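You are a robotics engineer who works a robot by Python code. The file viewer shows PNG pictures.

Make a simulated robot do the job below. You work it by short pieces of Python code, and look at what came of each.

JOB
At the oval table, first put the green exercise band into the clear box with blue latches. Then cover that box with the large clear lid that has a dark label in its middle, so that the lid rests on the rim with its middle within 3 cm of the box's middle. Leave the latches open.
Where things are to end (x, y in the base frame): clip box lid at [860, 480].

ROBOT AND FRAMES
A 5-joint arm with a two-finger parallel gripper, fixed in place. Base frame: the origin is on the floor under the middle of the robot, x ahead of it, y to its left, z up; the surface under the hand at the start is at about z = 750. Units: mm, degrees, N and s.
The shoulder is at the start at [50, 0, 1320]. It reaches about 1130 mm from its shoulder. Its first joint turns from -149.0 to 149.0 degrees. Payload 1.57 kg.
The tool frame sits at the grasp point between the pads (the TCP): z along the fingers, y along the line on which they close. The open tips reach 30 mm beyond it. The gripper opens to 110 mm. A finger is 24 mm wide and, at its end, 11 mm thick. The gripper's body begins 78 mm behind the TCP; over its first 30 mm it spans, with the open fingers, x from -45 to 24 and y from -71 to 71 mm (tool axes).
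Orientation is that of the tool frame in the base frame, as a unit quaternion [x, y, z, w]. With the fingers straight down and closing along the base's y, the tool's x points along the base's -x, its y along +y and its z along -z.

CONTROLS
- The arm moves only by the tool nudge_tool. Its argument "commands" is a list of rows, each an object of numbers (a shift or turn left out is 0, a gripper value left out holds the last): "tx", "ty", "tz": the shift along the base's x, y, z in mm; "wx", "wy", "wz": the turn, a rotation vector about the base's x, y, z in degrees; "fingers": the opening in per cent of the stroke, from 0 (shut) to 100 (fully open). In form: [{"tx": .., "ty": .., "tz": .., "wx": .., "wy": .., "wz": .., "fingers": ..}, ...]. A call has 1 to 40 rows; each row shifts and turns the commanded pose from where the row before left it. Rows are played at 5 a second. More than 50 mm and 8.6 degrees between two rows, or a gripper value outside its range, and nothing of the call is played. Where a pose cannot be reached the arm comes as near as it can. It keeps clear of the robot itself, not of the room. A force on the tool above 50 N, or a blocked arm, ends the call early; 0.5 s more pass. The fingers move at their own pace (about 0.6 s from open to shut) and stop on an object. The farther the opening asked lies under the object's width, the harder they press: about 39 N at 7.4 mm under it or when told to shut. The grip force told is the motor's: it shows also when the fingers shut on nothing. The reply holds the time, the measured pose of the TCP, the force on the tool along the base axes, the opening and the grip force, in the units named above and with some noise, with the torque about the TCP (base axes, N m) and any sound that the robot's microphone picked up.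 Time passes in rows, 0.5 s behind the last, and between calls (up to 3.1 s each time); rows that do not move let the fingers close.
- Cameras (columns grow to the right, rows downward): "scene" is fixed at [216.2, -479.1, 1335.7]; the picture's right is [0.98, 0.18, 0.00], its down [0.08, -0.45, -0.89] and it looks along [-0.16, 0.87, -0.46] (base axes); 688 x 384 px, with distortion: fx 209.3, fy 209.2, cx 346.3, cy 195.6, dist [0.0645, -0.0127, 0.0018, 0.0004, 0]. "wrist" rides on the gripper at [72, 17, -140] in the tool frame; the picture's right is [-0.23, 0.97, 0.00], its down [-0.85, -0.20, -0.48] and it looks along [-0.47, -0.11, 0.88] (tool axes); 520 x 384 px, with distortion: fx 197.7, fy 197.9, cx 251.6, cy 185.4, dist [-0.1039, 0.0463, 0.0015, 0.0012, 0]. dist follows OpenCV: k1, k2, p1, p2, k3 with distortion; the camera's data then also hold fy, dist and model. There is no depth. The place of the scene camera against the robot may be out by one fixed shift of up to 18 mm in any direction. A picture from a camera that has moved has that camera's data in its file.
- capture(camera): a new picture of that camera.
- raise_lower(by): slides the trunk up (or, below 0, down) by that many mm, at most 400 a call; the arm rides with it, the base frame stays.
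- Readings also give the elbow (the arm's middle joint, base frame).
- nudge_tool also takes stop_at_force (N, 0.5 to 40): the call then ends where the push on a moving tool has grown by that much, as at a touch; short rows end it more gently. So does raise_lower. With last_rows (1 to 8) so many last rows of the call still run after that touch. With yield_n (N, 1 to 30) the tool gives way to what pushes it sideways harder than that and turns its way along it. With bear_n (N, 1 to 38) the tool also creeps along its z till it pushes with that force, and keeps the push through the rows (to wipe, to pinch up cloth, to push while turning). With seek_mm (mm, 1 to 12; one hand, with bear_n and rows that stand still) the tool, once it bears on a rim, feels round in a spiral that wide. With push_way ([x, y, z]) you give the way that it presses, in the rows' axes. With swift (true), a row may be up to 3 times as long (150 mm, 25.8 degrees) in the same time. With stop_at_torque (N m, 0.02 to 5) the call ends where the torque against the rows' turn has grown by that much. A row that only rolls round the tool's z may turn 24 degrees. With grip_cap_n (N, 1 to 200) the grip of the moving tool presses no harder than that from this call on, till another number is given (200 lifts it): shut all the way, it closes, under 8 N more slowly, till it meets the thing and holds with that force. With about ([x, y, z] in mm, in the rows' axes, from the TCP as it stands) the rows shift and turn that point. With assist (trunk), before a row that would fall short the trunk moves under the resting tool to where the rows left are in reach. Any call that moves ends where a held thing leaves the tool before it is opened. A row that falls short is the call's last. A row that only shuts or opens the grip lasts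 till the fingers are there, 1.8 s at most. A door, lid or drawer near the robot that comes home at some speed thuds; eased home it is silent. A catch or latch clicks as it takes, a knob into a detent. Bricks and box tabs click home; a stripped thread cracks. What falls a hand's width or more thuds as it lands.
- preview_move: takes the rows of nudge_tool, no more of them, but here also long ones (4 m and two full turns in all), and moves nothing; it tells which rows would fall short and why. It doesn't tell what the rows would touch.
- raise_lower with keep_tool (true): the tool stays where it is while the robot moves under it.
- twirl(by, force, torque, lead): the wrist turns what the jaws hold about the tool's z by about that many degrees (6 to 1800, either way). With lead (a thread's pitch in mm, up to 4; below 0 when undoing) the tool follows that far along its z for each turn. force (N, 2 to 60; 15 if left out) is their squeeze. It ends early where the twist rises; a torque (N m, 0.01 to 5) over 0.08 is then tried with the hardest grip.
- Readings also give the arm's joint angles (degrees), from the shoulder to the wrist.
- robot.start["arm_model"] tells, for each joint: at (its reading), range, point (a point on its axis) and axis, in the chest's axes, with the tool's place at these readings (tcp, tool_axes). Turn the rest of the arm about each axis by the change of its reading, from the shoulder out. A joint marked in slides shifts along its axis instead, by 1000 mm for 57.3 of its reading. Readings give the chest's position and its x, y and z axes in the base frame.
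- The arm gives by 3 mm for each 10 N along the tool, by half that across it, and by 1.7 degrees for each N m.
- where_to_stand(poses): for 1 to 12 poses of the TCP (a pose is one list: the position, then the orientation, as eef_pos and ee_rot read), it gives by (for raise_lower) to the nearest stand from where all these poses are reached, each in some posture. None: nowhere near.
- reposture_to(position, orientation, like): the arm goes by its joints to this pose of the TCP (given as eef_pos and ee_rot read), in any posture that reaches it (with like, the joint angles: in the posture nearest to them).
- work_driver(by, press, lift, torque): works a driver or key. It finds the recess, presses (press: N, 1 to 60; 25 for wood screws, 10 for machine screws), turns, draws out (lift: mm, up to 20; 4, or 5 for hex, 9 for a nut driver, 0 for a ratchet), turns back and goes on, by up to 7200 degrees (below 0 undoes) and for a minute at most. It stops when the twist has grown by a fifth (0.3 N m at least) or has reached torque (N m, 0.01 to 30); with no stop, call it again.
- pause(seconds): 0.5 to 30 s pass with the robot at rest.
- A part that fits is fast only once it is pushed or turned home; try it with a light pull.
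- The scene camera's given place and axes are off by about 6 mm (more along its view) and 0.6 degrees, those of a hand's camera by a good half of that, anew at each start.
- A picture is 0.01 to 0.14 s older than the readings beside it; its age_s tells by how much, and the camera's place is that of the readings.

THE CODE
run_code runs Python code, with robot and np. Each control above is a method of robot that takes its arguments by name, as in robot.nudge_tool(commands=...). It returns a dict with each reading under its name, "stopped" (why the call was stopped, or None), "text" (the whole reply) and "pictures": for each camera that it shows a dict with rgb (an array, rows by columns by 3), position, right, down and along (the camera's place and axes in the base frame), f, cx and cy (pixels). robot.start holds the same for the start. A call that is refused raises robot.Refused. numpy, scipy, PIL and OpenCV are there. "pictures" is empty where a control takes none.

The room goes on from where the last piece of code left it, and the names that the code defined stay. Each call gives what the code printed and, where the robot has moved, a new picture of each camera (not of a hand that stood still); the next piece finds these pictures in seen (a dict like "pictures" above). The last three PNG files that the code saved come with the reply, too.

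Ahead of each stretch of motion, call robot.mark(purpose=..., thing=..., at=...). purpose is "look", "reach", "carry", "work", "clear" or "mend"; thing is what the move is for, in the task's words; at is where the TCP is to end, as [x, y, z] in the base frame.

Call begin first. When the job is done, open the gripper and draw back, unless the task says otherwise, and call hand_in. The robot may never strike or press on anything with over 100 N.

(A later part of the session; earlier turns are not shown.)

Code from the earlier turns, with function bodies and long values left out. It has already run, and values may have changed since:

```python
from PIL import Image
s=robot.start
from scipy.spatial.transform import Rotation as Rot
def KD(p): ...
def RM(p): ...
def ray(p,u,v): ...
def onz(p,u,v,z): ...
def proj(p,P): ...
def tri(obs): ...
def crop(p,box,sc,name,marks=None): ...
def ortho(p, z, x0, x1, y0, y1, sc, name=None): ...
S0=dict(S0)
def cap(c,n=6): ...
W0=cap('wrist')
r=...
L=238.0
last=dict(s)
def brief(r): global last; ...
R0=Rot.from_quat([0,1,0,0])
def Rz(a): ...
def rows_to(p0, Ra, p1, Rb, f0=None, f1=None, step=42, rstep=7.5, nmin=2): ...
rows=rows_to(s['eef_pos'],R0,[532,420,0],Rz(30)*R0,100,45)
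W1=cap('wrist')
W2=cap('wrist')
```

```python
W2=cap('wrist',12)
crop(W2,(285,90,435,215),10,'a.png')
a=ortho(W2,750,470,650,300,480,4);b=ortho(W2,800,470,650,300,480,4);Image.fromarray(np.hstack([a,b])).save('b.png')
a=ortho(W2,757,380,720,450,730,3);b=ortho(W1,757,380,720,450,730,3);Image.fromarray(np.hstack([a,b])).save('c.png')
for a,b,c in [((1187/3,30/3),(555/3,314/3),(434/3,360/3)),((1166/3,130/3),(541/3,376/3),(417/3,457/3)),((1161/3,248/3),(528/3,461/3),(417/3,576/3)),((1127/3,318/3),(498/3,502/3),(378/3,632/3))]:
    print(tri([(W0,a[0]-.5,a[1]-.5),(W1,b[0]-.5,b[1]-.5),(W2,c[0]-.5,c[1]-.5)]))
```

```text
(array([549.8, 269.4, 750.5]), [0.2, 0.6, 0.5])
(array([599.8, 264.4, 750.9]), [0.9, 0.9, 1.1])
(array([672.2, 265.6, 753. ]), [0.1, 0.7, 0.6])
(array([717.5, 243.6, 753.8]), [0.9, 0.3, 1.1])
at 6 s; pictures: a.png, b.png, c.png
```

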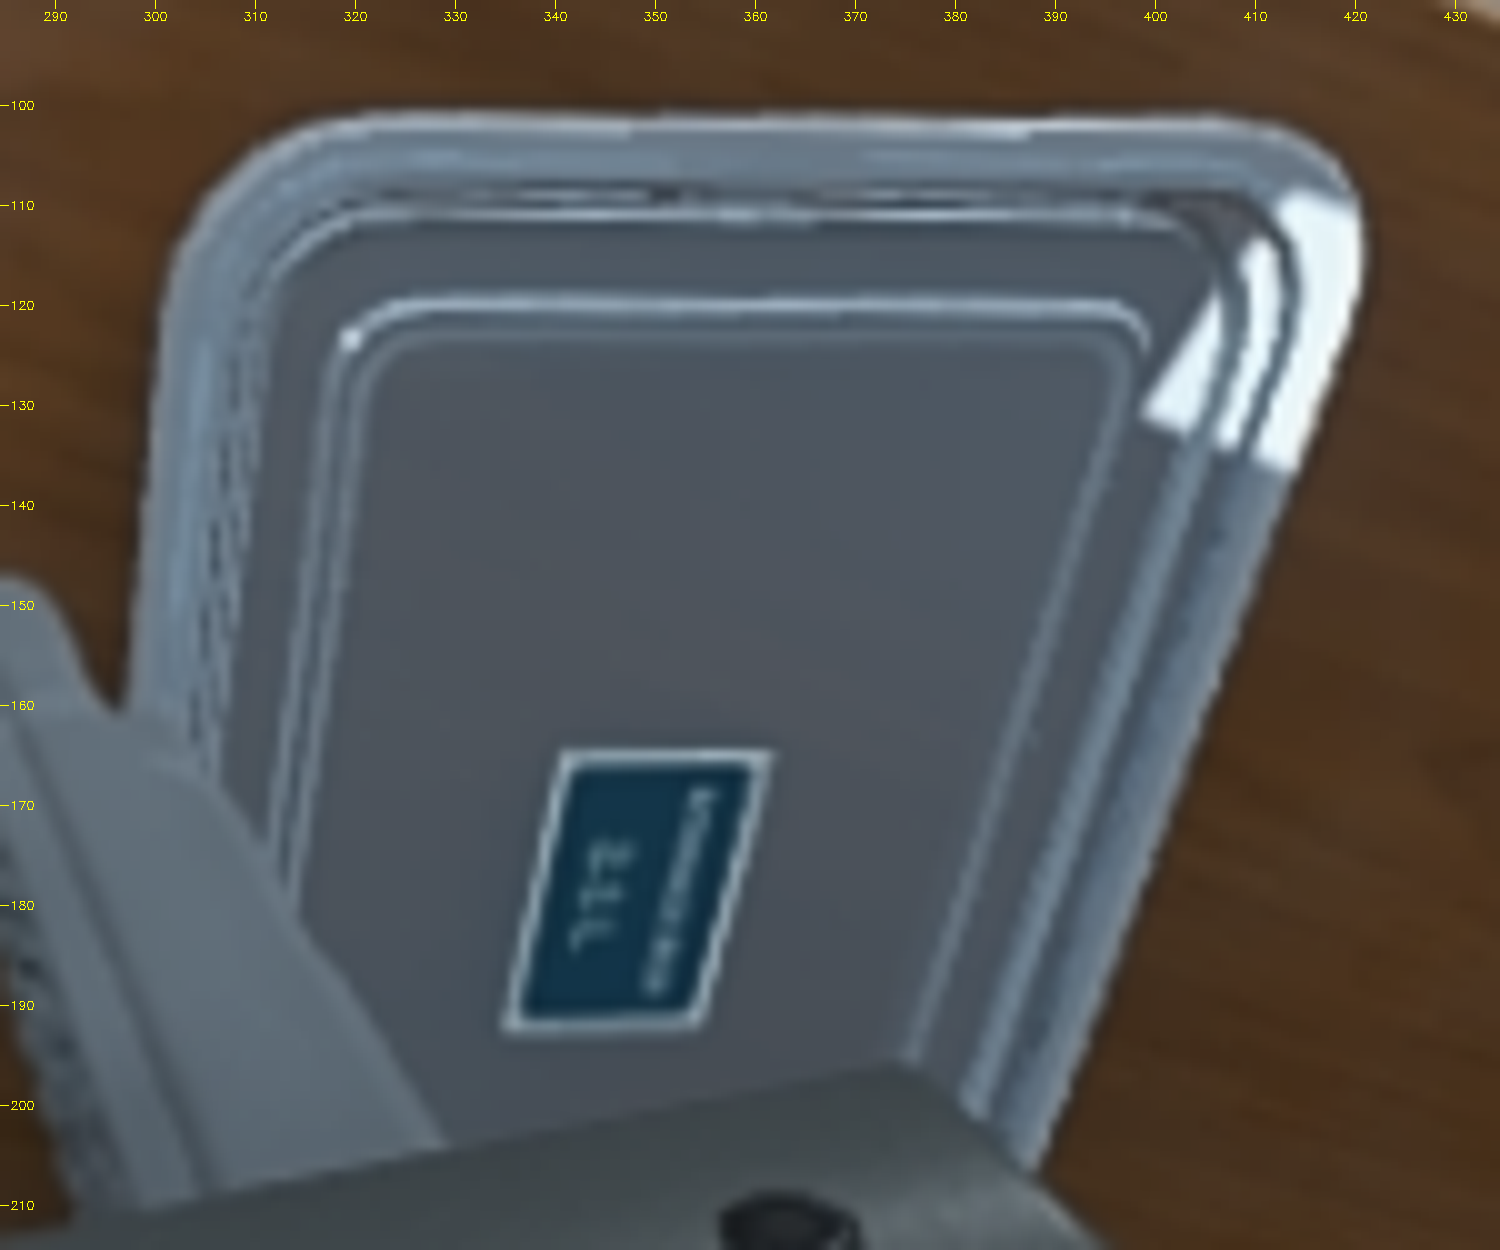

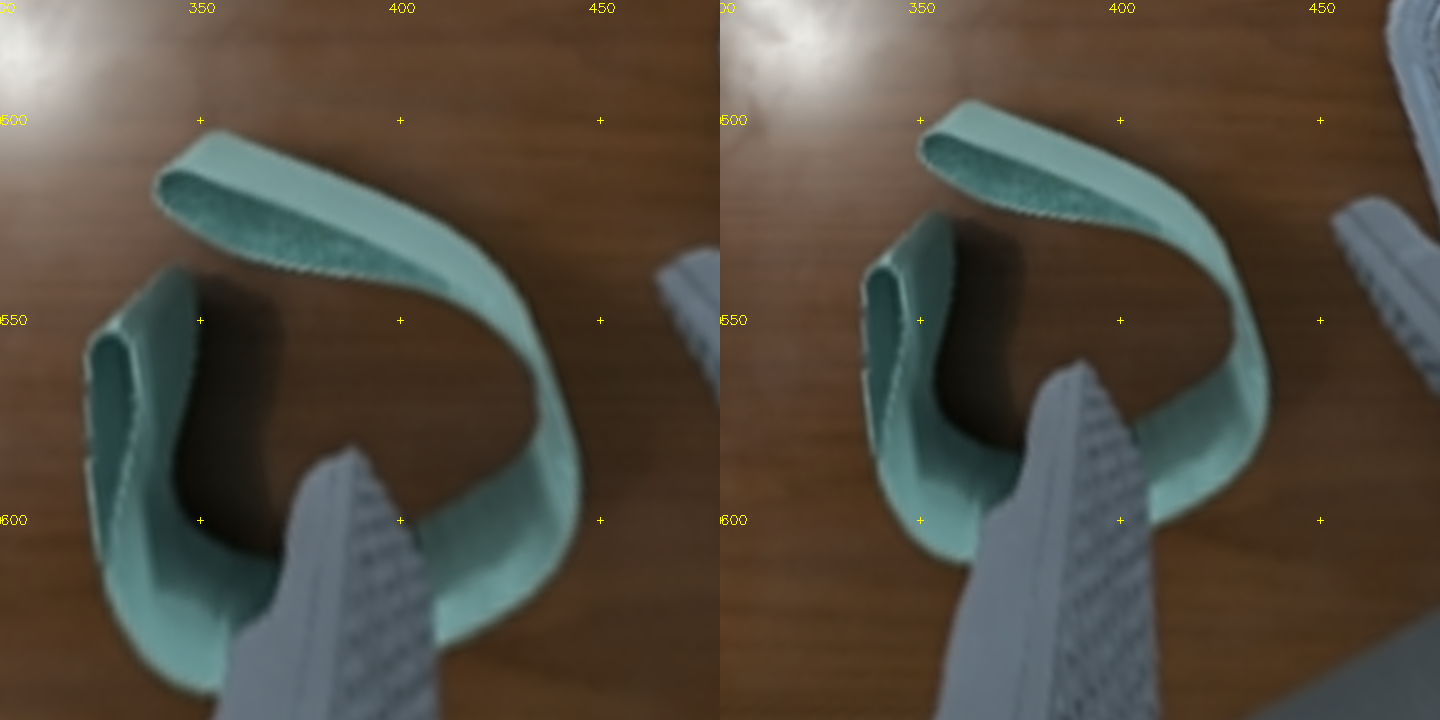

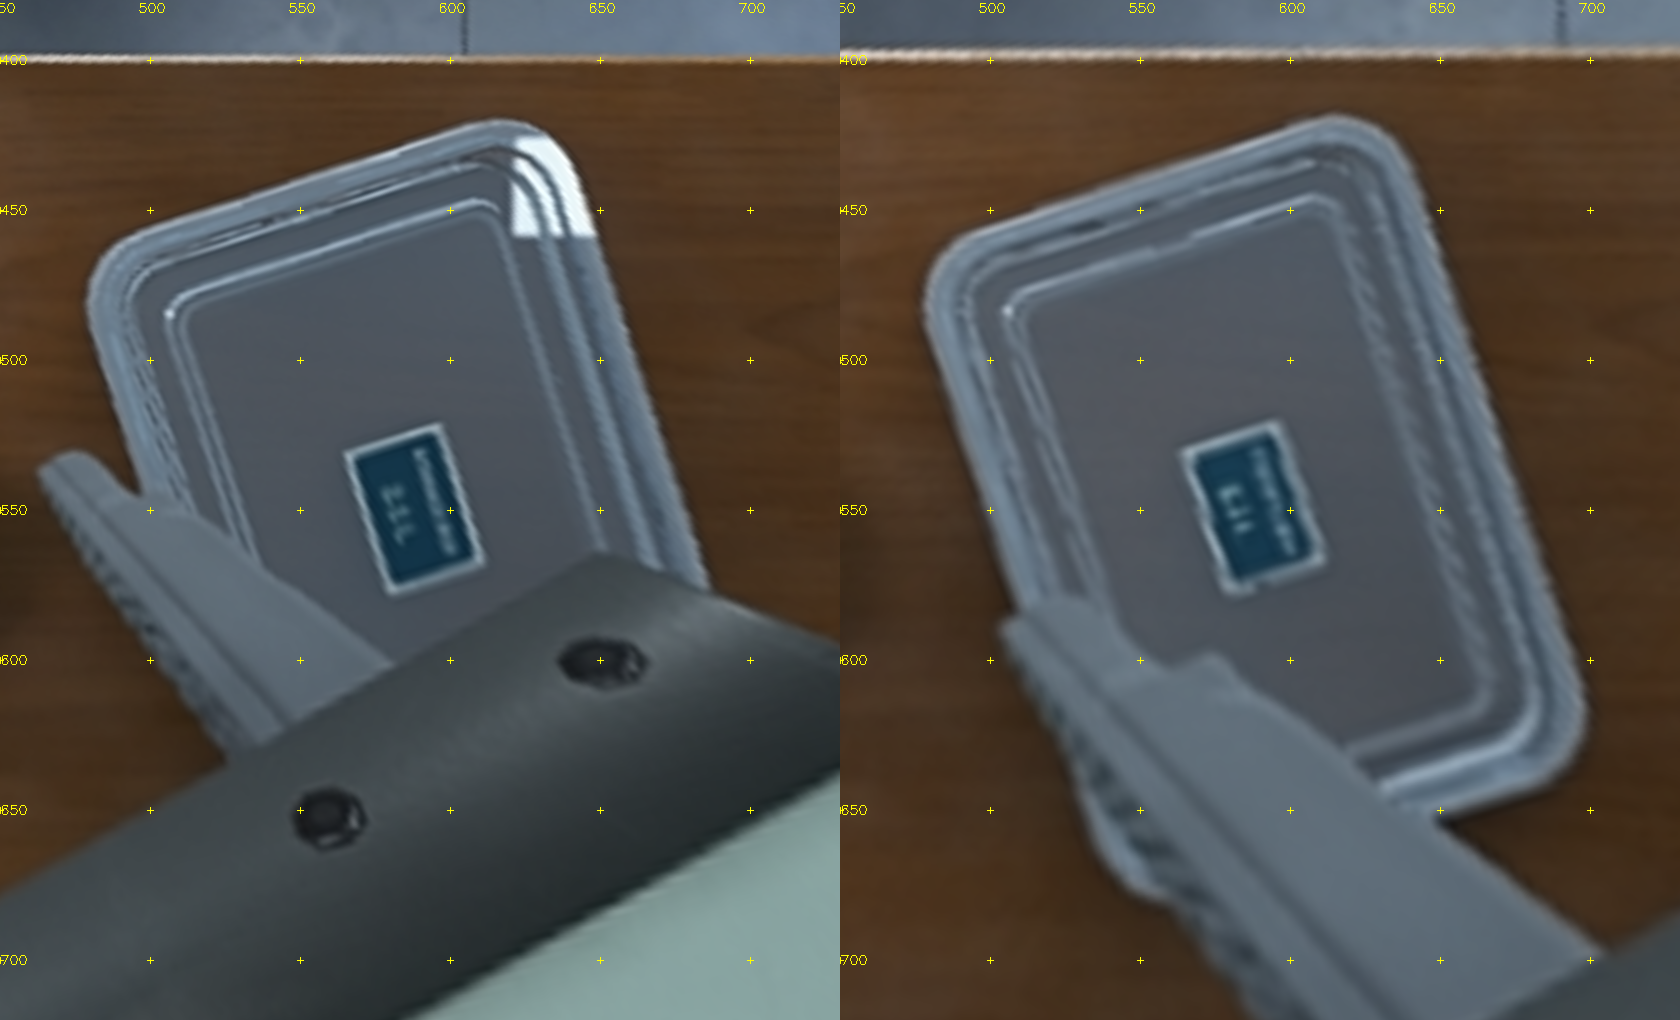

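```python
def cur(): return np.array(last['eef_pos'],float),Rot.from_quat(last['ee_rot'])
robot.mark(purpose='reach',thing='green exercise band',at=[558,432,788])
p,R=cur()
brief(robot.nudge_tool(commands=rows_to(p,Rz(30)*R0,[558,432,0],Rz(20)*R0,45,36)))
brief(robot.raise_lower(by=788-last['eef_pos'][2]))
W3=cap('wrist',10)
crop(W3,(0,0,520,384),3,'a.png')
crop(W3,(300,20,520,240),6,'b.png')
```

```text
t 7.1 pos [558.4, 431.5, 891.7] rot [-0.174, 0.985, 0.0, 0.001] F [0.2, 0.6, 0.5] T [-0.02, -0.01, -0.03] w 40.0 gf 0.1 q [-40.3, 0.0, 0.0, 8.4, 0.0, -89.9, 20.2] chest z 1130.0 stopped None
   ["joints allow a turn about the tool's z of: [150.0, -190.0]"]
t 8.6 pos [557.3, 430.9, 787.4] rot [-0.175, 0.985, 0.0, 0.001] F [0.4, 0.4, -0.3] T [-0.03, 0.0, -0.01] w 40.0 gf 0.1 q [-40.3, 0.0, 0.0, 8.4, 0.0, -89.8, 20.2] chest z 1025.6 stopped None
at 9 s; pictures: scene, wrist, a.png, b.png
```

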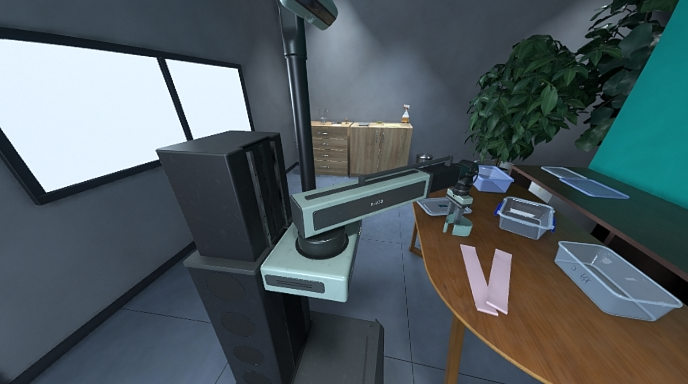

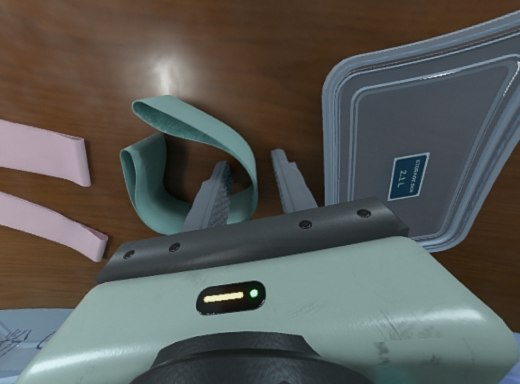

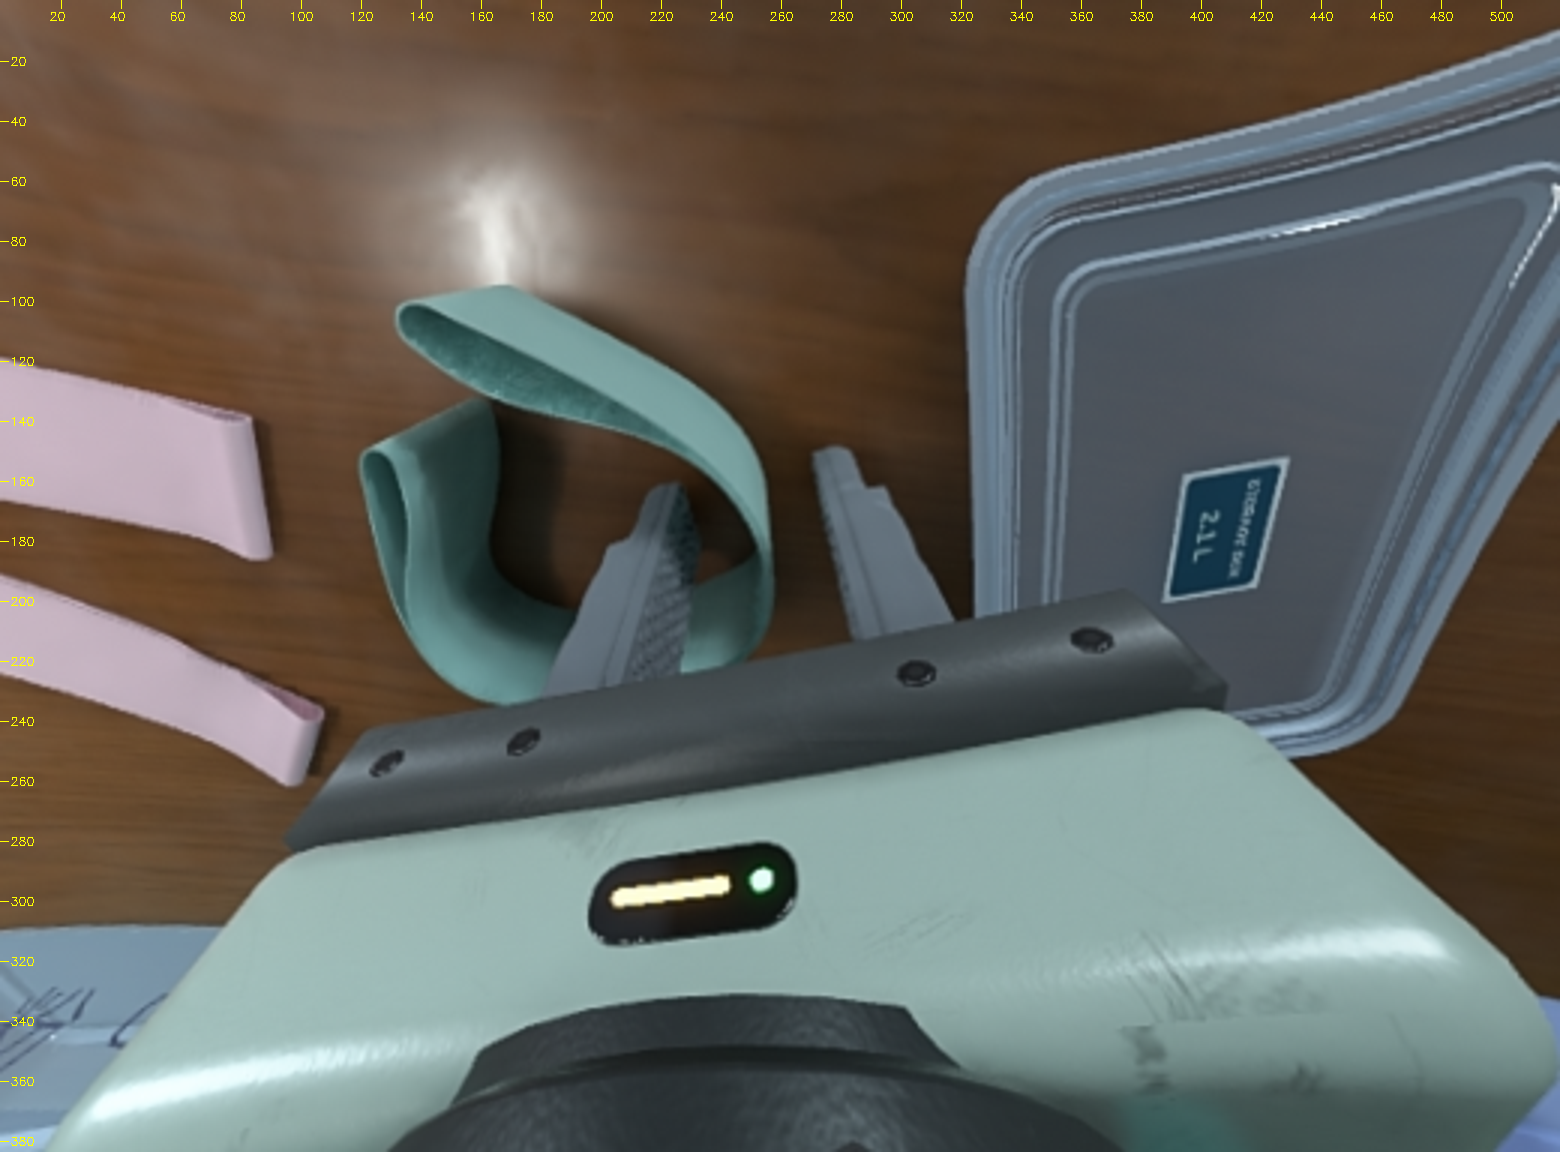

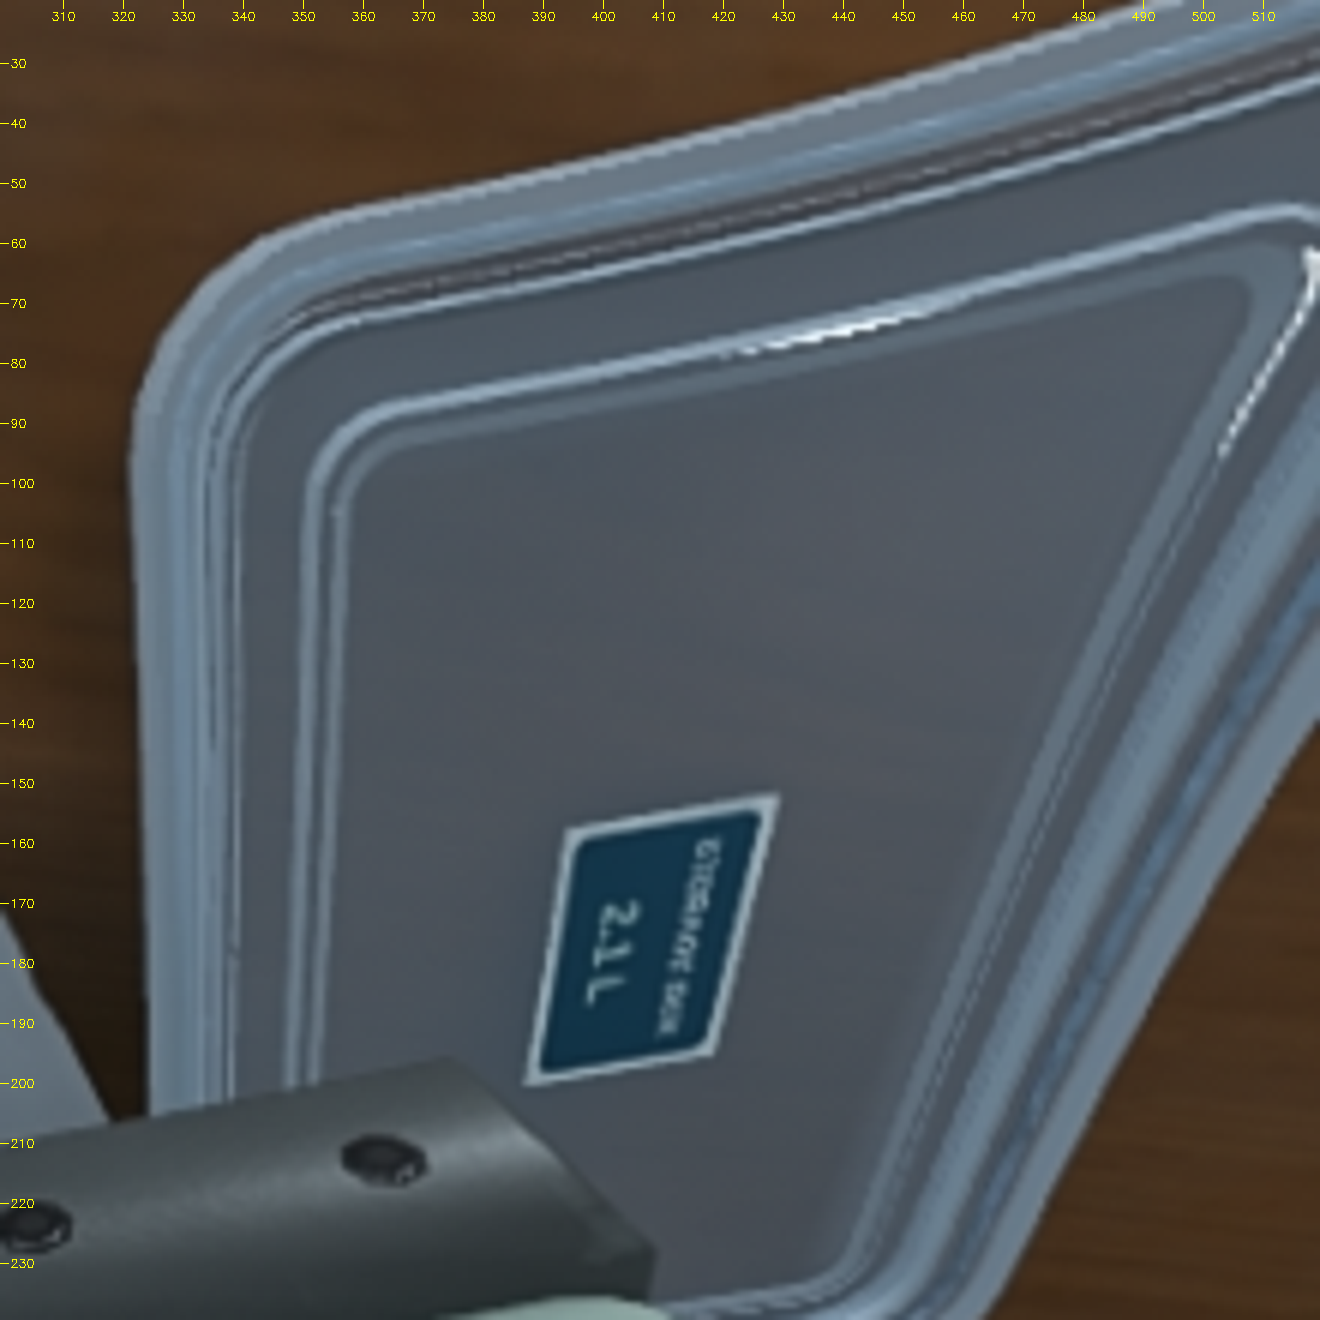

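```python
from scipy.optimize import least_squares
def px(box,sc,x,y): return (box[0]+x/sc-.5,box[1]+y/sc-.5)
lab=[]
for a,b,c in [((561,749),(566,828),(927,402)),((776,750),(780,792),(972,403)),((703,1028),(713,1054),(964,462)),((501,1036),(523,1086),(921,464))]:
    X,e=tri([(W2,*px((285,90),10,*a)),(W3,*px((300,20),6,*b)),(W1,*px((0,0),3,*c))]);print(X,e);lab.append(X)
print(np.mean(lab,0))
P=[[549.8,269.4,752],[599.8,264.4,752],[672.2,265.6,753],[717.5,243.6,753.8],onz(W0,*px((0,0),3,751,210),756),onz(W0,*px((0,0),3,729,175),753),onz(W0,*px((0,0),3,719,88),753),np.mean(lab,0)]
U=[px((400,140),5,*a) for a in [(302,522),(376,537),(480,543),(560,572),(537,870),(490,878),(386,850)]]+[px((405,185),16,609,335)]
def adj(p,x):
    q=dict(p);R=Rot.from_rotvec(np.radians(x[3:]));q['position']=np.array(s['pictures']['scene']['position'])+x[:3]
    for k in ['right','down','along']: q[k]=R.apply(s['pictures']['scene'][k])
    return q
sol=least_squares(lambda x:np.r_[((proj(adj(S0,x),P)-U)/0.5).ravel(),x[:3]/12,x[3:]/0.5],np.zeros(6));XS=sol.x;print(np.round(XS,2).tolist(),sol.fun)
S0c=adj(S0,XS)
out=[]
for z in [835,845]:
    out.append(np.hstack([ortho(S0c,z,700,1020,320,640,2),ortho(W0,z,700,1020,320,640,2)]))
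Image.fromarray(np.vstack(out)).save('a.png')
```

```text
[530.3 562.3 758.1] [1.2, 0.9, 0.5]
[521.2 599.2 752.5] [0.9, 0.8, 0.8]
[568.7 614.4 752.8] [0.9, 0.9, 1.1]
[579.8 580.4 754. ] [1.0, 0.7, 0.6]
[550.  589.1 754.4]
[4.98, -9.77, -6.79, -0.05, 0.27, 0.09] [ 0.5  0.1 -0.7 -0.9 -0.9  1.   0.1  0.4 -0.4 -0.7  0.7  0.4  0.2  0.3
  0.4 -0.8  0.4 -0.8 -0.6 -0.1  0.5  0.2]
at 9 s; pictures: a.png
```

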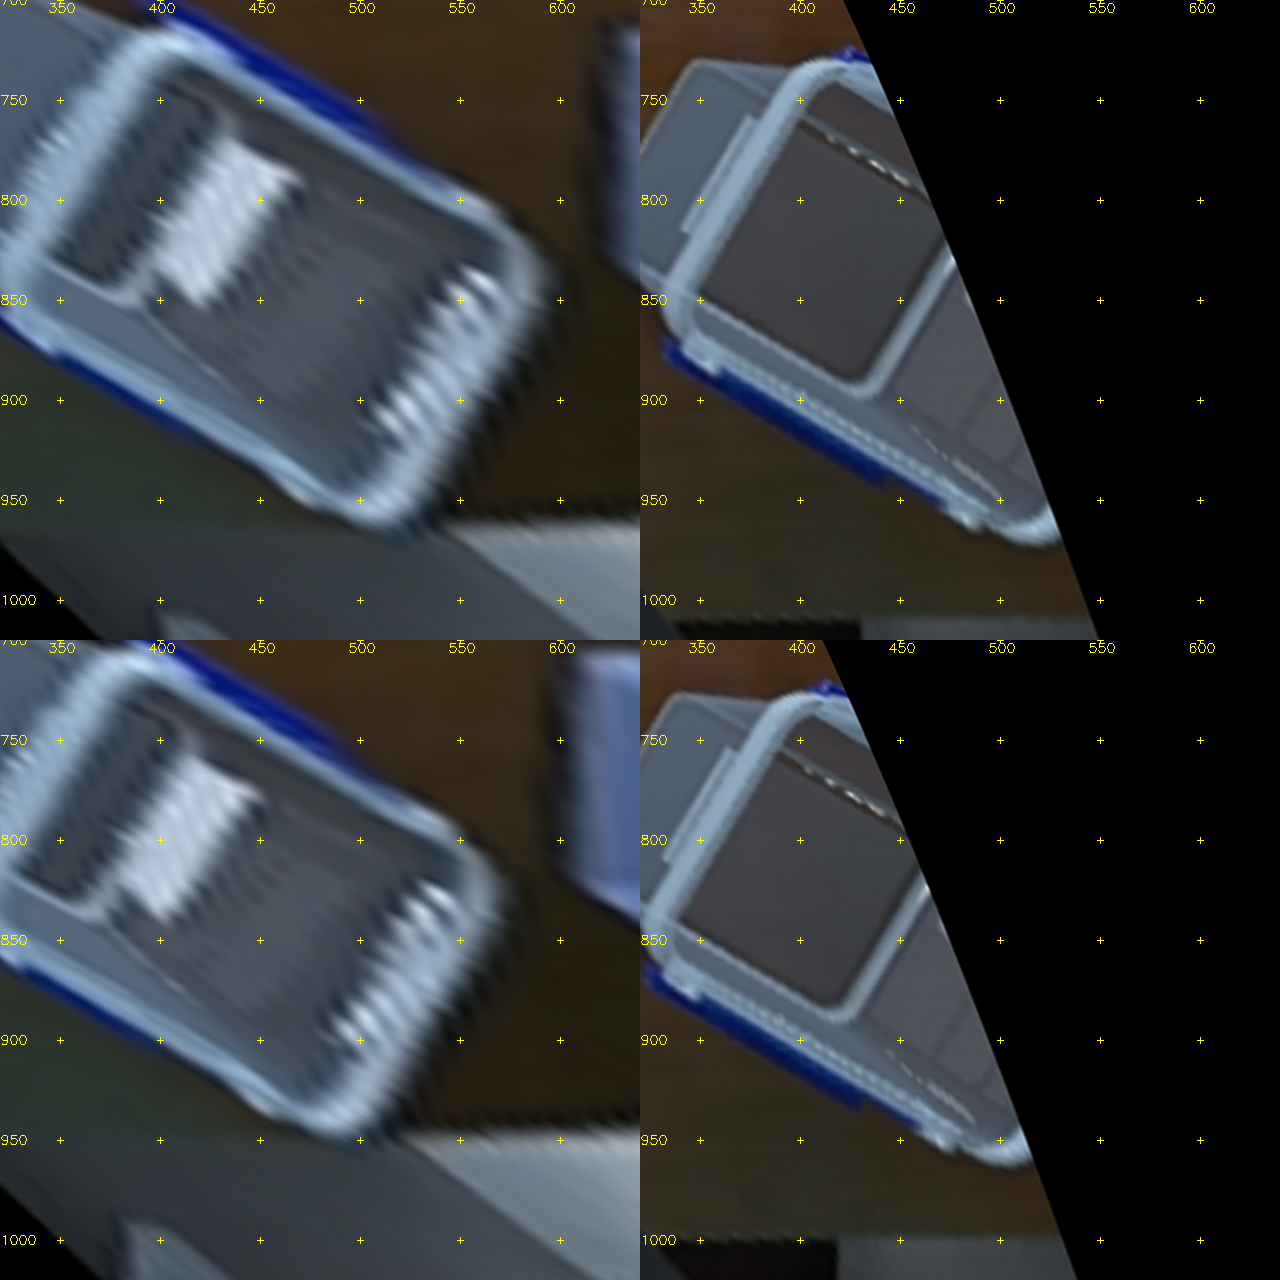

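```python
Image.fromarray(np.hstack([ortho(S0c,822,700,1020,320,640,2),ortho(W0,822,700,1020,320,640,2),ortho(W1,822,700,1020,320,640,2)])).save('a.png')
robot.mark(purpose='reach',thing='green exercise band',at=[558,432,788])
brief(robot.nudge_tool(commands=[dict(fingers=0)],grip_cap_n=20))
robot.mark(purpose='carry',thing='green exercise band',at=[558,432,900])
brief(robot.raise_lower(by=112))
W4=cap('wrist');S4=cap('scene')
crop(W4,(0,0,520,384),3,'b.png');crop(S4,(405,140,565,250),8,'c.png')
```

```text
t 10.5 pos [557.7, 431.5, 787.2] rot [-0.175, 0.985, 0.0, 0.001] F [-0.8, -0.4, -0.6] T [-0.01, 0.01, 0.01] w 2.2 gf 38.8 q [-40.3, 0.0, 0.0, 8.4, 0.0, -89.9, 20.1] chest z 1026.1 stopped None
   ['mean force: [-0.02, 0.12, -0.13]', "joints allow a turn about the tool's z of: [150.0, -190.0]"]
t 12.4 pos [558.3, 431.2, 899.3] rot [-0.175, 0.985, 0.0, 0.001] F [-0.3, -1.2, 0.0] T [0.0, -0.02, 0.01] w 2.5 gf 20.2 q [-40.3, 0.0, 0.0, 8.4, 0.0, -89.9, 20.1] chest z 1137.1 stopped None
at 15 s; pictures: scene, wrist, a.png, b.png, c.png
```

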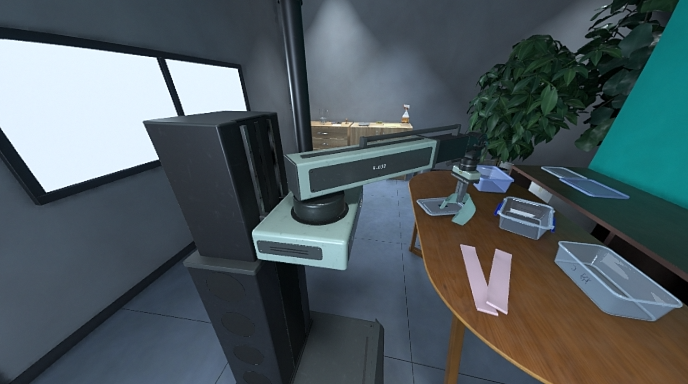

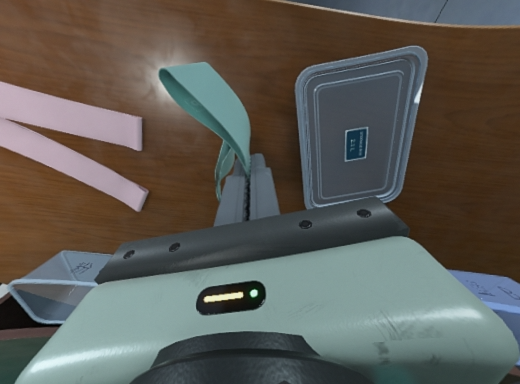

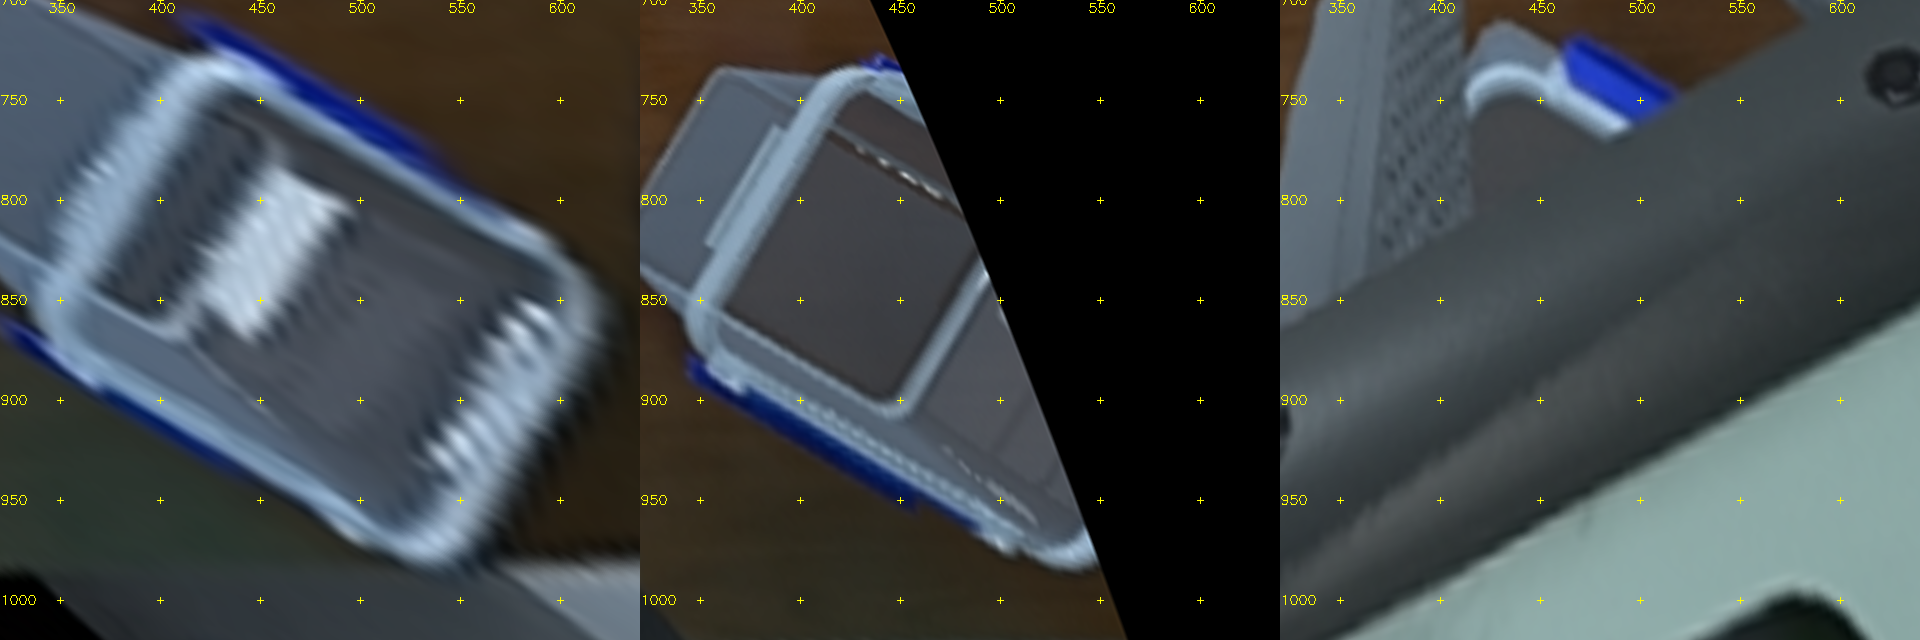

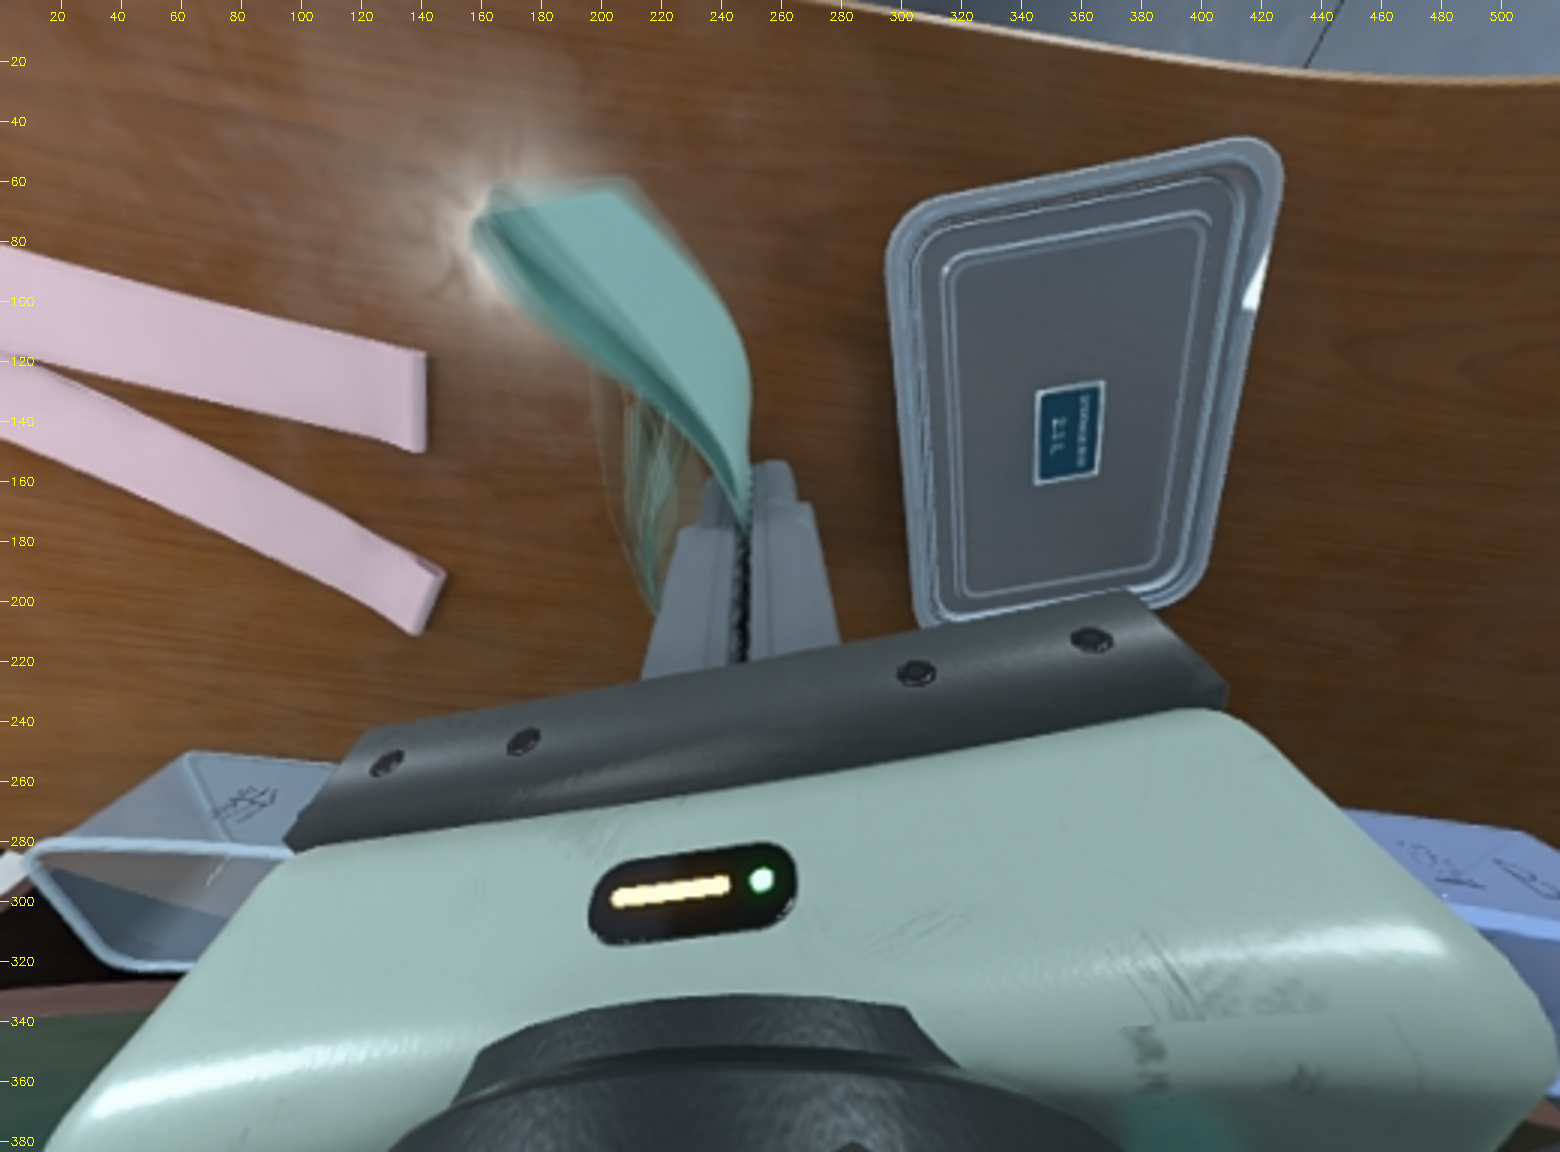

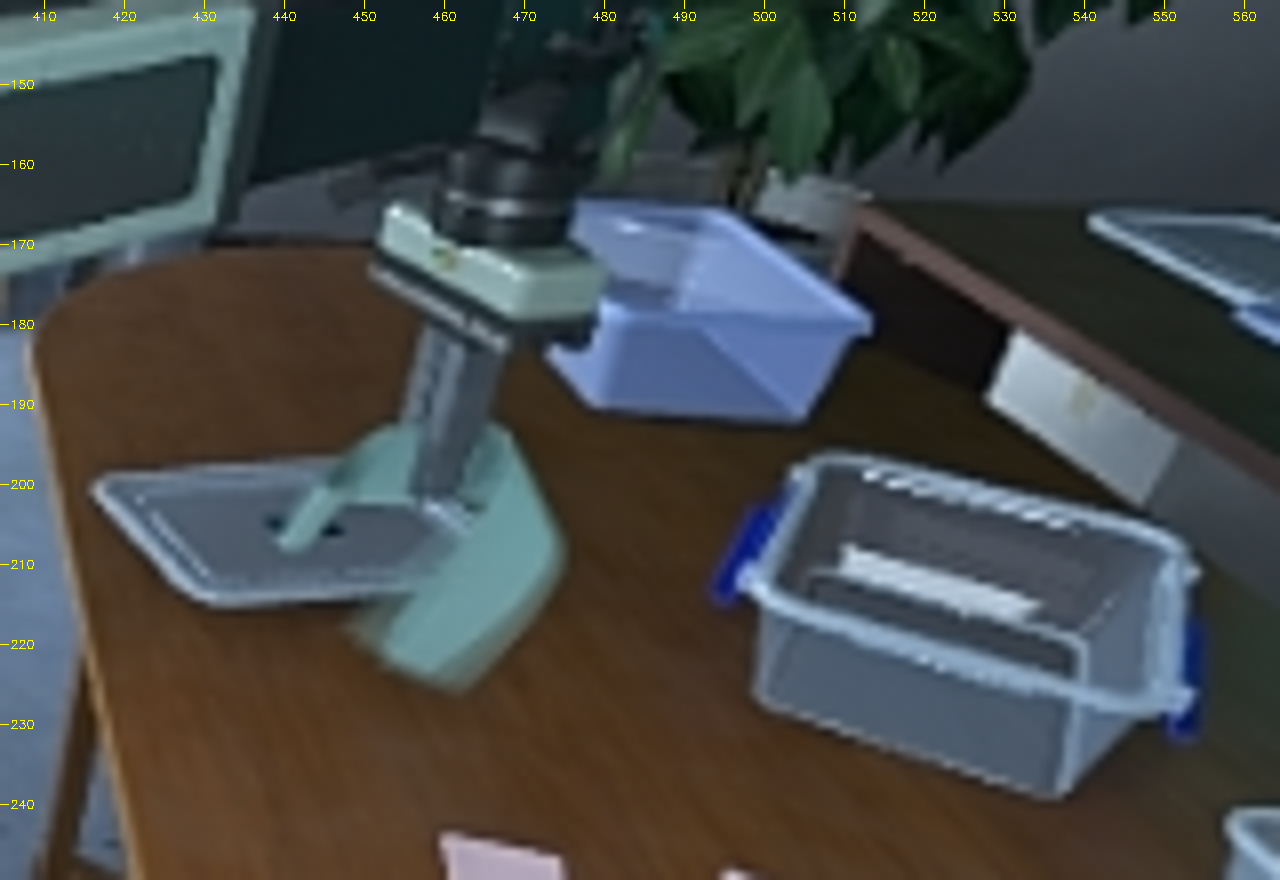

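```python
W4=cap('wrist',1);S4=adj(cap('scene',2),XS)
crop(W4,(140,40,300,230),6,'a.png');crop(S4,(425,175,490,235),16,'b.png')
```

```text
at 18 s; pictures: a.png, b.png
```

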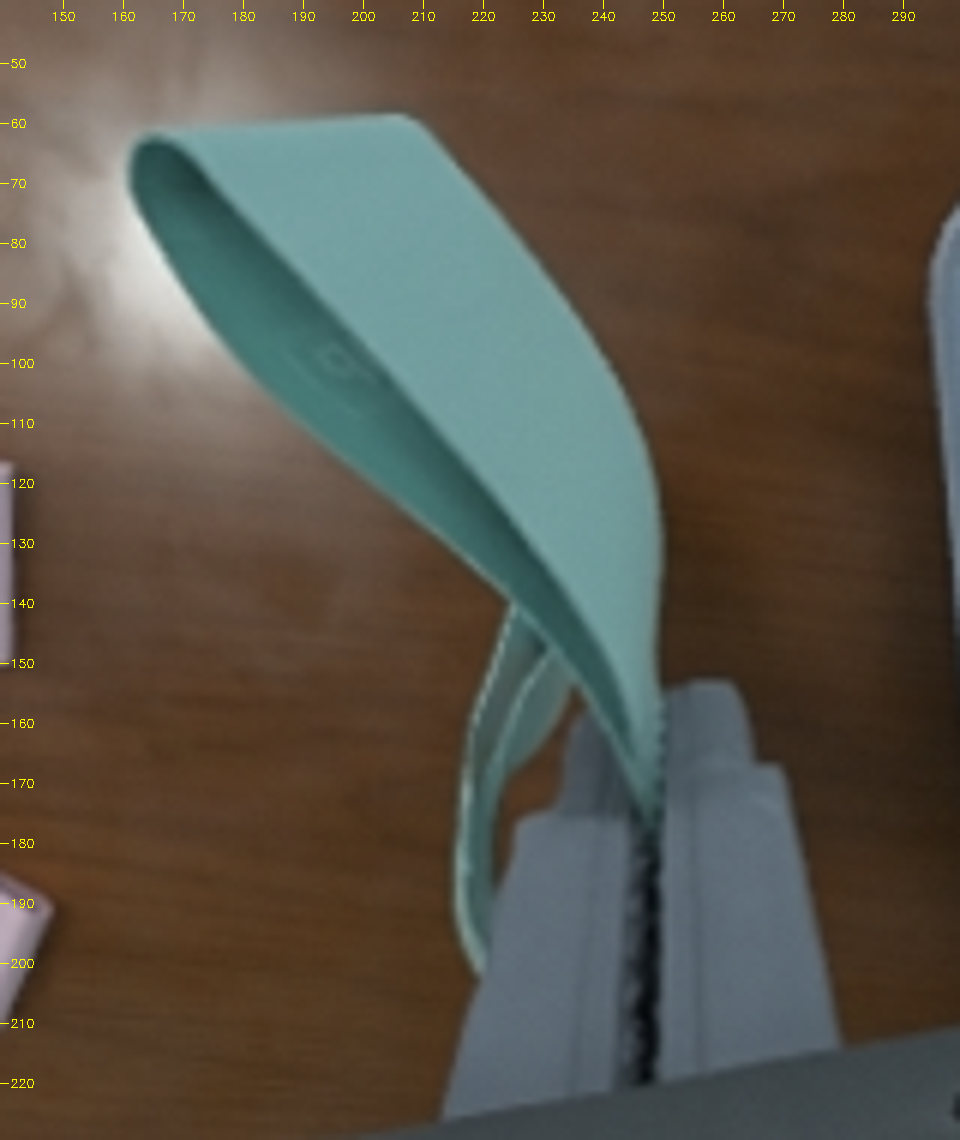

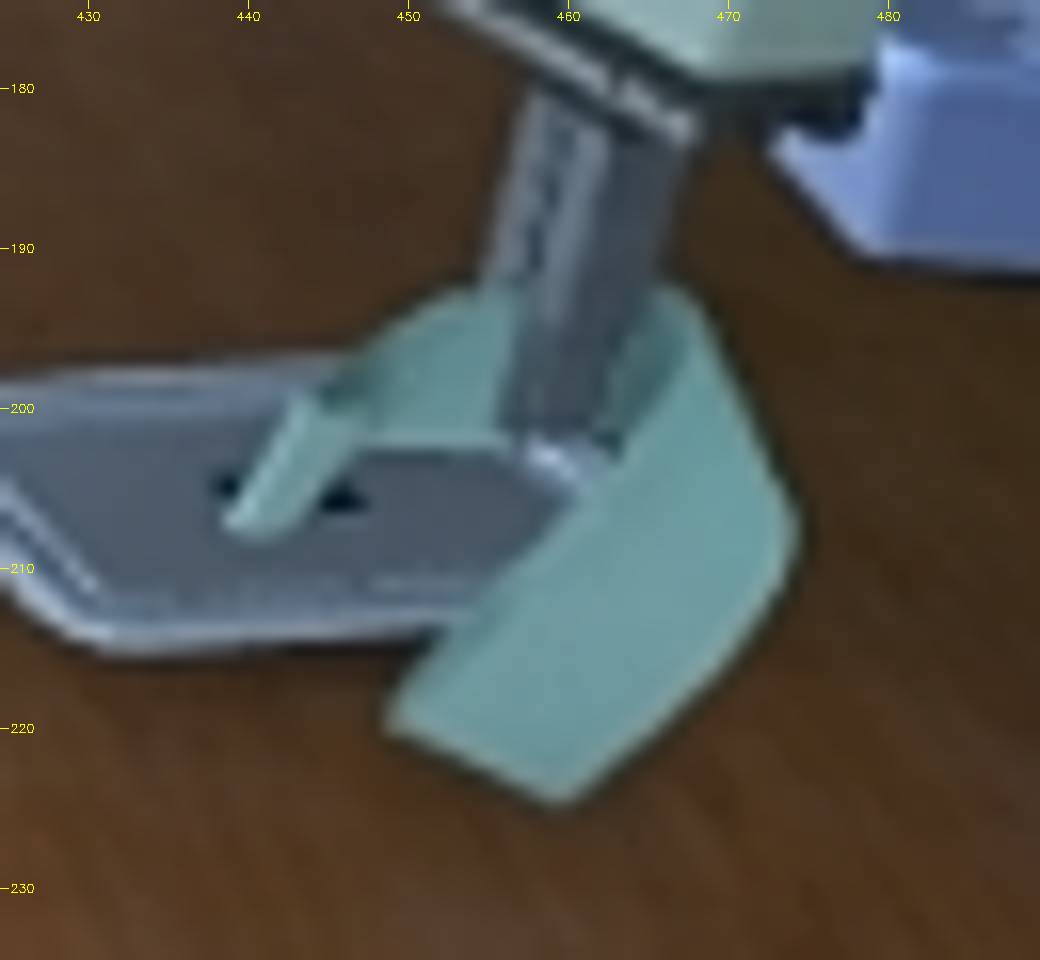

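```python
sp=lambda x,y:px((425,175),16,x,y); wp=lambda x,y:px((140,40),6,x,y)
print(tri([(S4,*sp(310,405)),(W4,*wp(140,140))]),tri([(S4,*sp(245,535)),(W4,*wp(400,118))]))
for a in [(560,805),(388,725),(797,530),(695,300),(720,680)]:
    o,d=ray(S4,*sp(*a))
    print(a)
    for y in [360,380,400,420,440]:
        X=o+d*(y-o[1])/d[1];print('  ',X,proj(W4,X))
print(proj(S4,[[558.3,431.2,869.3]]),proj(W4,[[558.3-6,431.2-2,869.3]]))
```

```text
(array([481.6, 366.1, 898.7]), [0.1, 0.1]) (array([475.7, 382.4, 849.1]), [2.0, 2.0])
(560, 805)
   [564.5 360.  785.6] [[196.6 139.9]]
   [572.6 380.  772.8] [[213.1 144.6]]
   [580.7 400.  760. ] [[228.  148.8]]
   [588.8 420.  747.2] [[241.4 152.7]]
   [596.9 440.  734.4] [[253.4 156.2]]
(388, 725)
   [517.5 360.  805.7] [[192.5 104.3]]
   [524.5 380.  793.4] [[211.9 111.1]]
   [531.5 400.  781.1] [[229.1 117.2]]
   [538.5 420.  768.8] [[244.5 122.7]]
   [545.5 440.  756.4] [[258.3 127.7]]
(797, 530)
   [600.2 360.  876.8] [[174.4 200.5]]
   [609.1 380.  866.1] [[197.  204.1]]
   [618.  400.  855.5] [[216.9 207.2]]
   [627.  420.  844.8] [[234.6 209.9]]
   [635.9 440.  834.1] [[250.2 212.3]]
(695, 300)
   [561.7 360.  940. ] [[136.6 204.5]]
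   [569.7 380.  930.8] [[173.9 209.8]]
   [577.7 400.  921.7] [[205.6 214.2]]
   [585.8 420.  912.5] [[232.6 217.9]]
   [593.8 440.  903.3] [[255.7 220.9]]
(720, 680)
   [593.4 360.  829.8] [[187.5 174. ]]
   [602.2 380.  818. ] [[206.1 178. ]]
   [610.9 400.  806.3] [[222.8 181.5]]
   [619.7 420.  794.5] [[237.6 184.7]]
   [628.5 440.  782.8] [[251.  187.6]]
[[457.8 200.2]] [[249.4 160.6]]
at 18 s; pictures: none, as the robot has not moved
```

```python
def tilt(xy,deg):
    az=np.arctan2(xy[1],xy[0]-50);return Rot.from_rotvec(np.radians(deg)*np.array([np.sin(az),-np.cos(az),0]))
tg=[839,507,0];Rb=tilt(tg,9.5)*Rz(62)*R0
p,R=cur()
rows=rows_to(p,Rz(20)*R0,tg,Rb,step=30)
pv=robot.preview_move(commands=rows)['text'];print(len(rows),pv)
if pv.startswith('every'):
    robot.mark(purpose='carry',thing='green exercise band',at=[839,507,800])
    brief(robot.raise_lower(by=82))
    brief(robot.nudge_tool(commands=rows));Rc=Rb
    W5=cap('wrist',2);S5=adj(cap('scene',2),XS)
    crop(W5,(0,0,520,384),3,'a.png');crop(S5,(480,150,580,250),10,'b.png')
    ortho(W5,822,700,1020,320,640,3,'c.png')
```

```text
12 every row is in reach
t 20.9 pos [558.5, 431.7, 982.4] rot [-0.175, 0.985, 0.0, 0.001] F [-0.2, 0.8, -0.5] T [-0.01, -0.06, 0.0] w 2.5 gf 20.2 q [-40.3, 0.0, 0.0, 8.4, 0.0, -89.9, 20.1] chest z 1220.5 stopped None
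t 23.8 pos [839.2, 508.2, 985.8] rot [-0.513, 0.854, 0.003, 0.084] F [-0.4, 0.4, -0.5] T [-0.02, 0.01, -0.05] w 2.5 gf 20.5 q [-32.8, 0.0, 0.0, 21.6, -0.1, -80.4, -29.1] chest z 1220.5 stopped None
   ["joints allow a turn about the tool's z of: [200.0, -140.0]"]
at 25 s; pictures: scene, wrist, a.png, b.png, c.png
```

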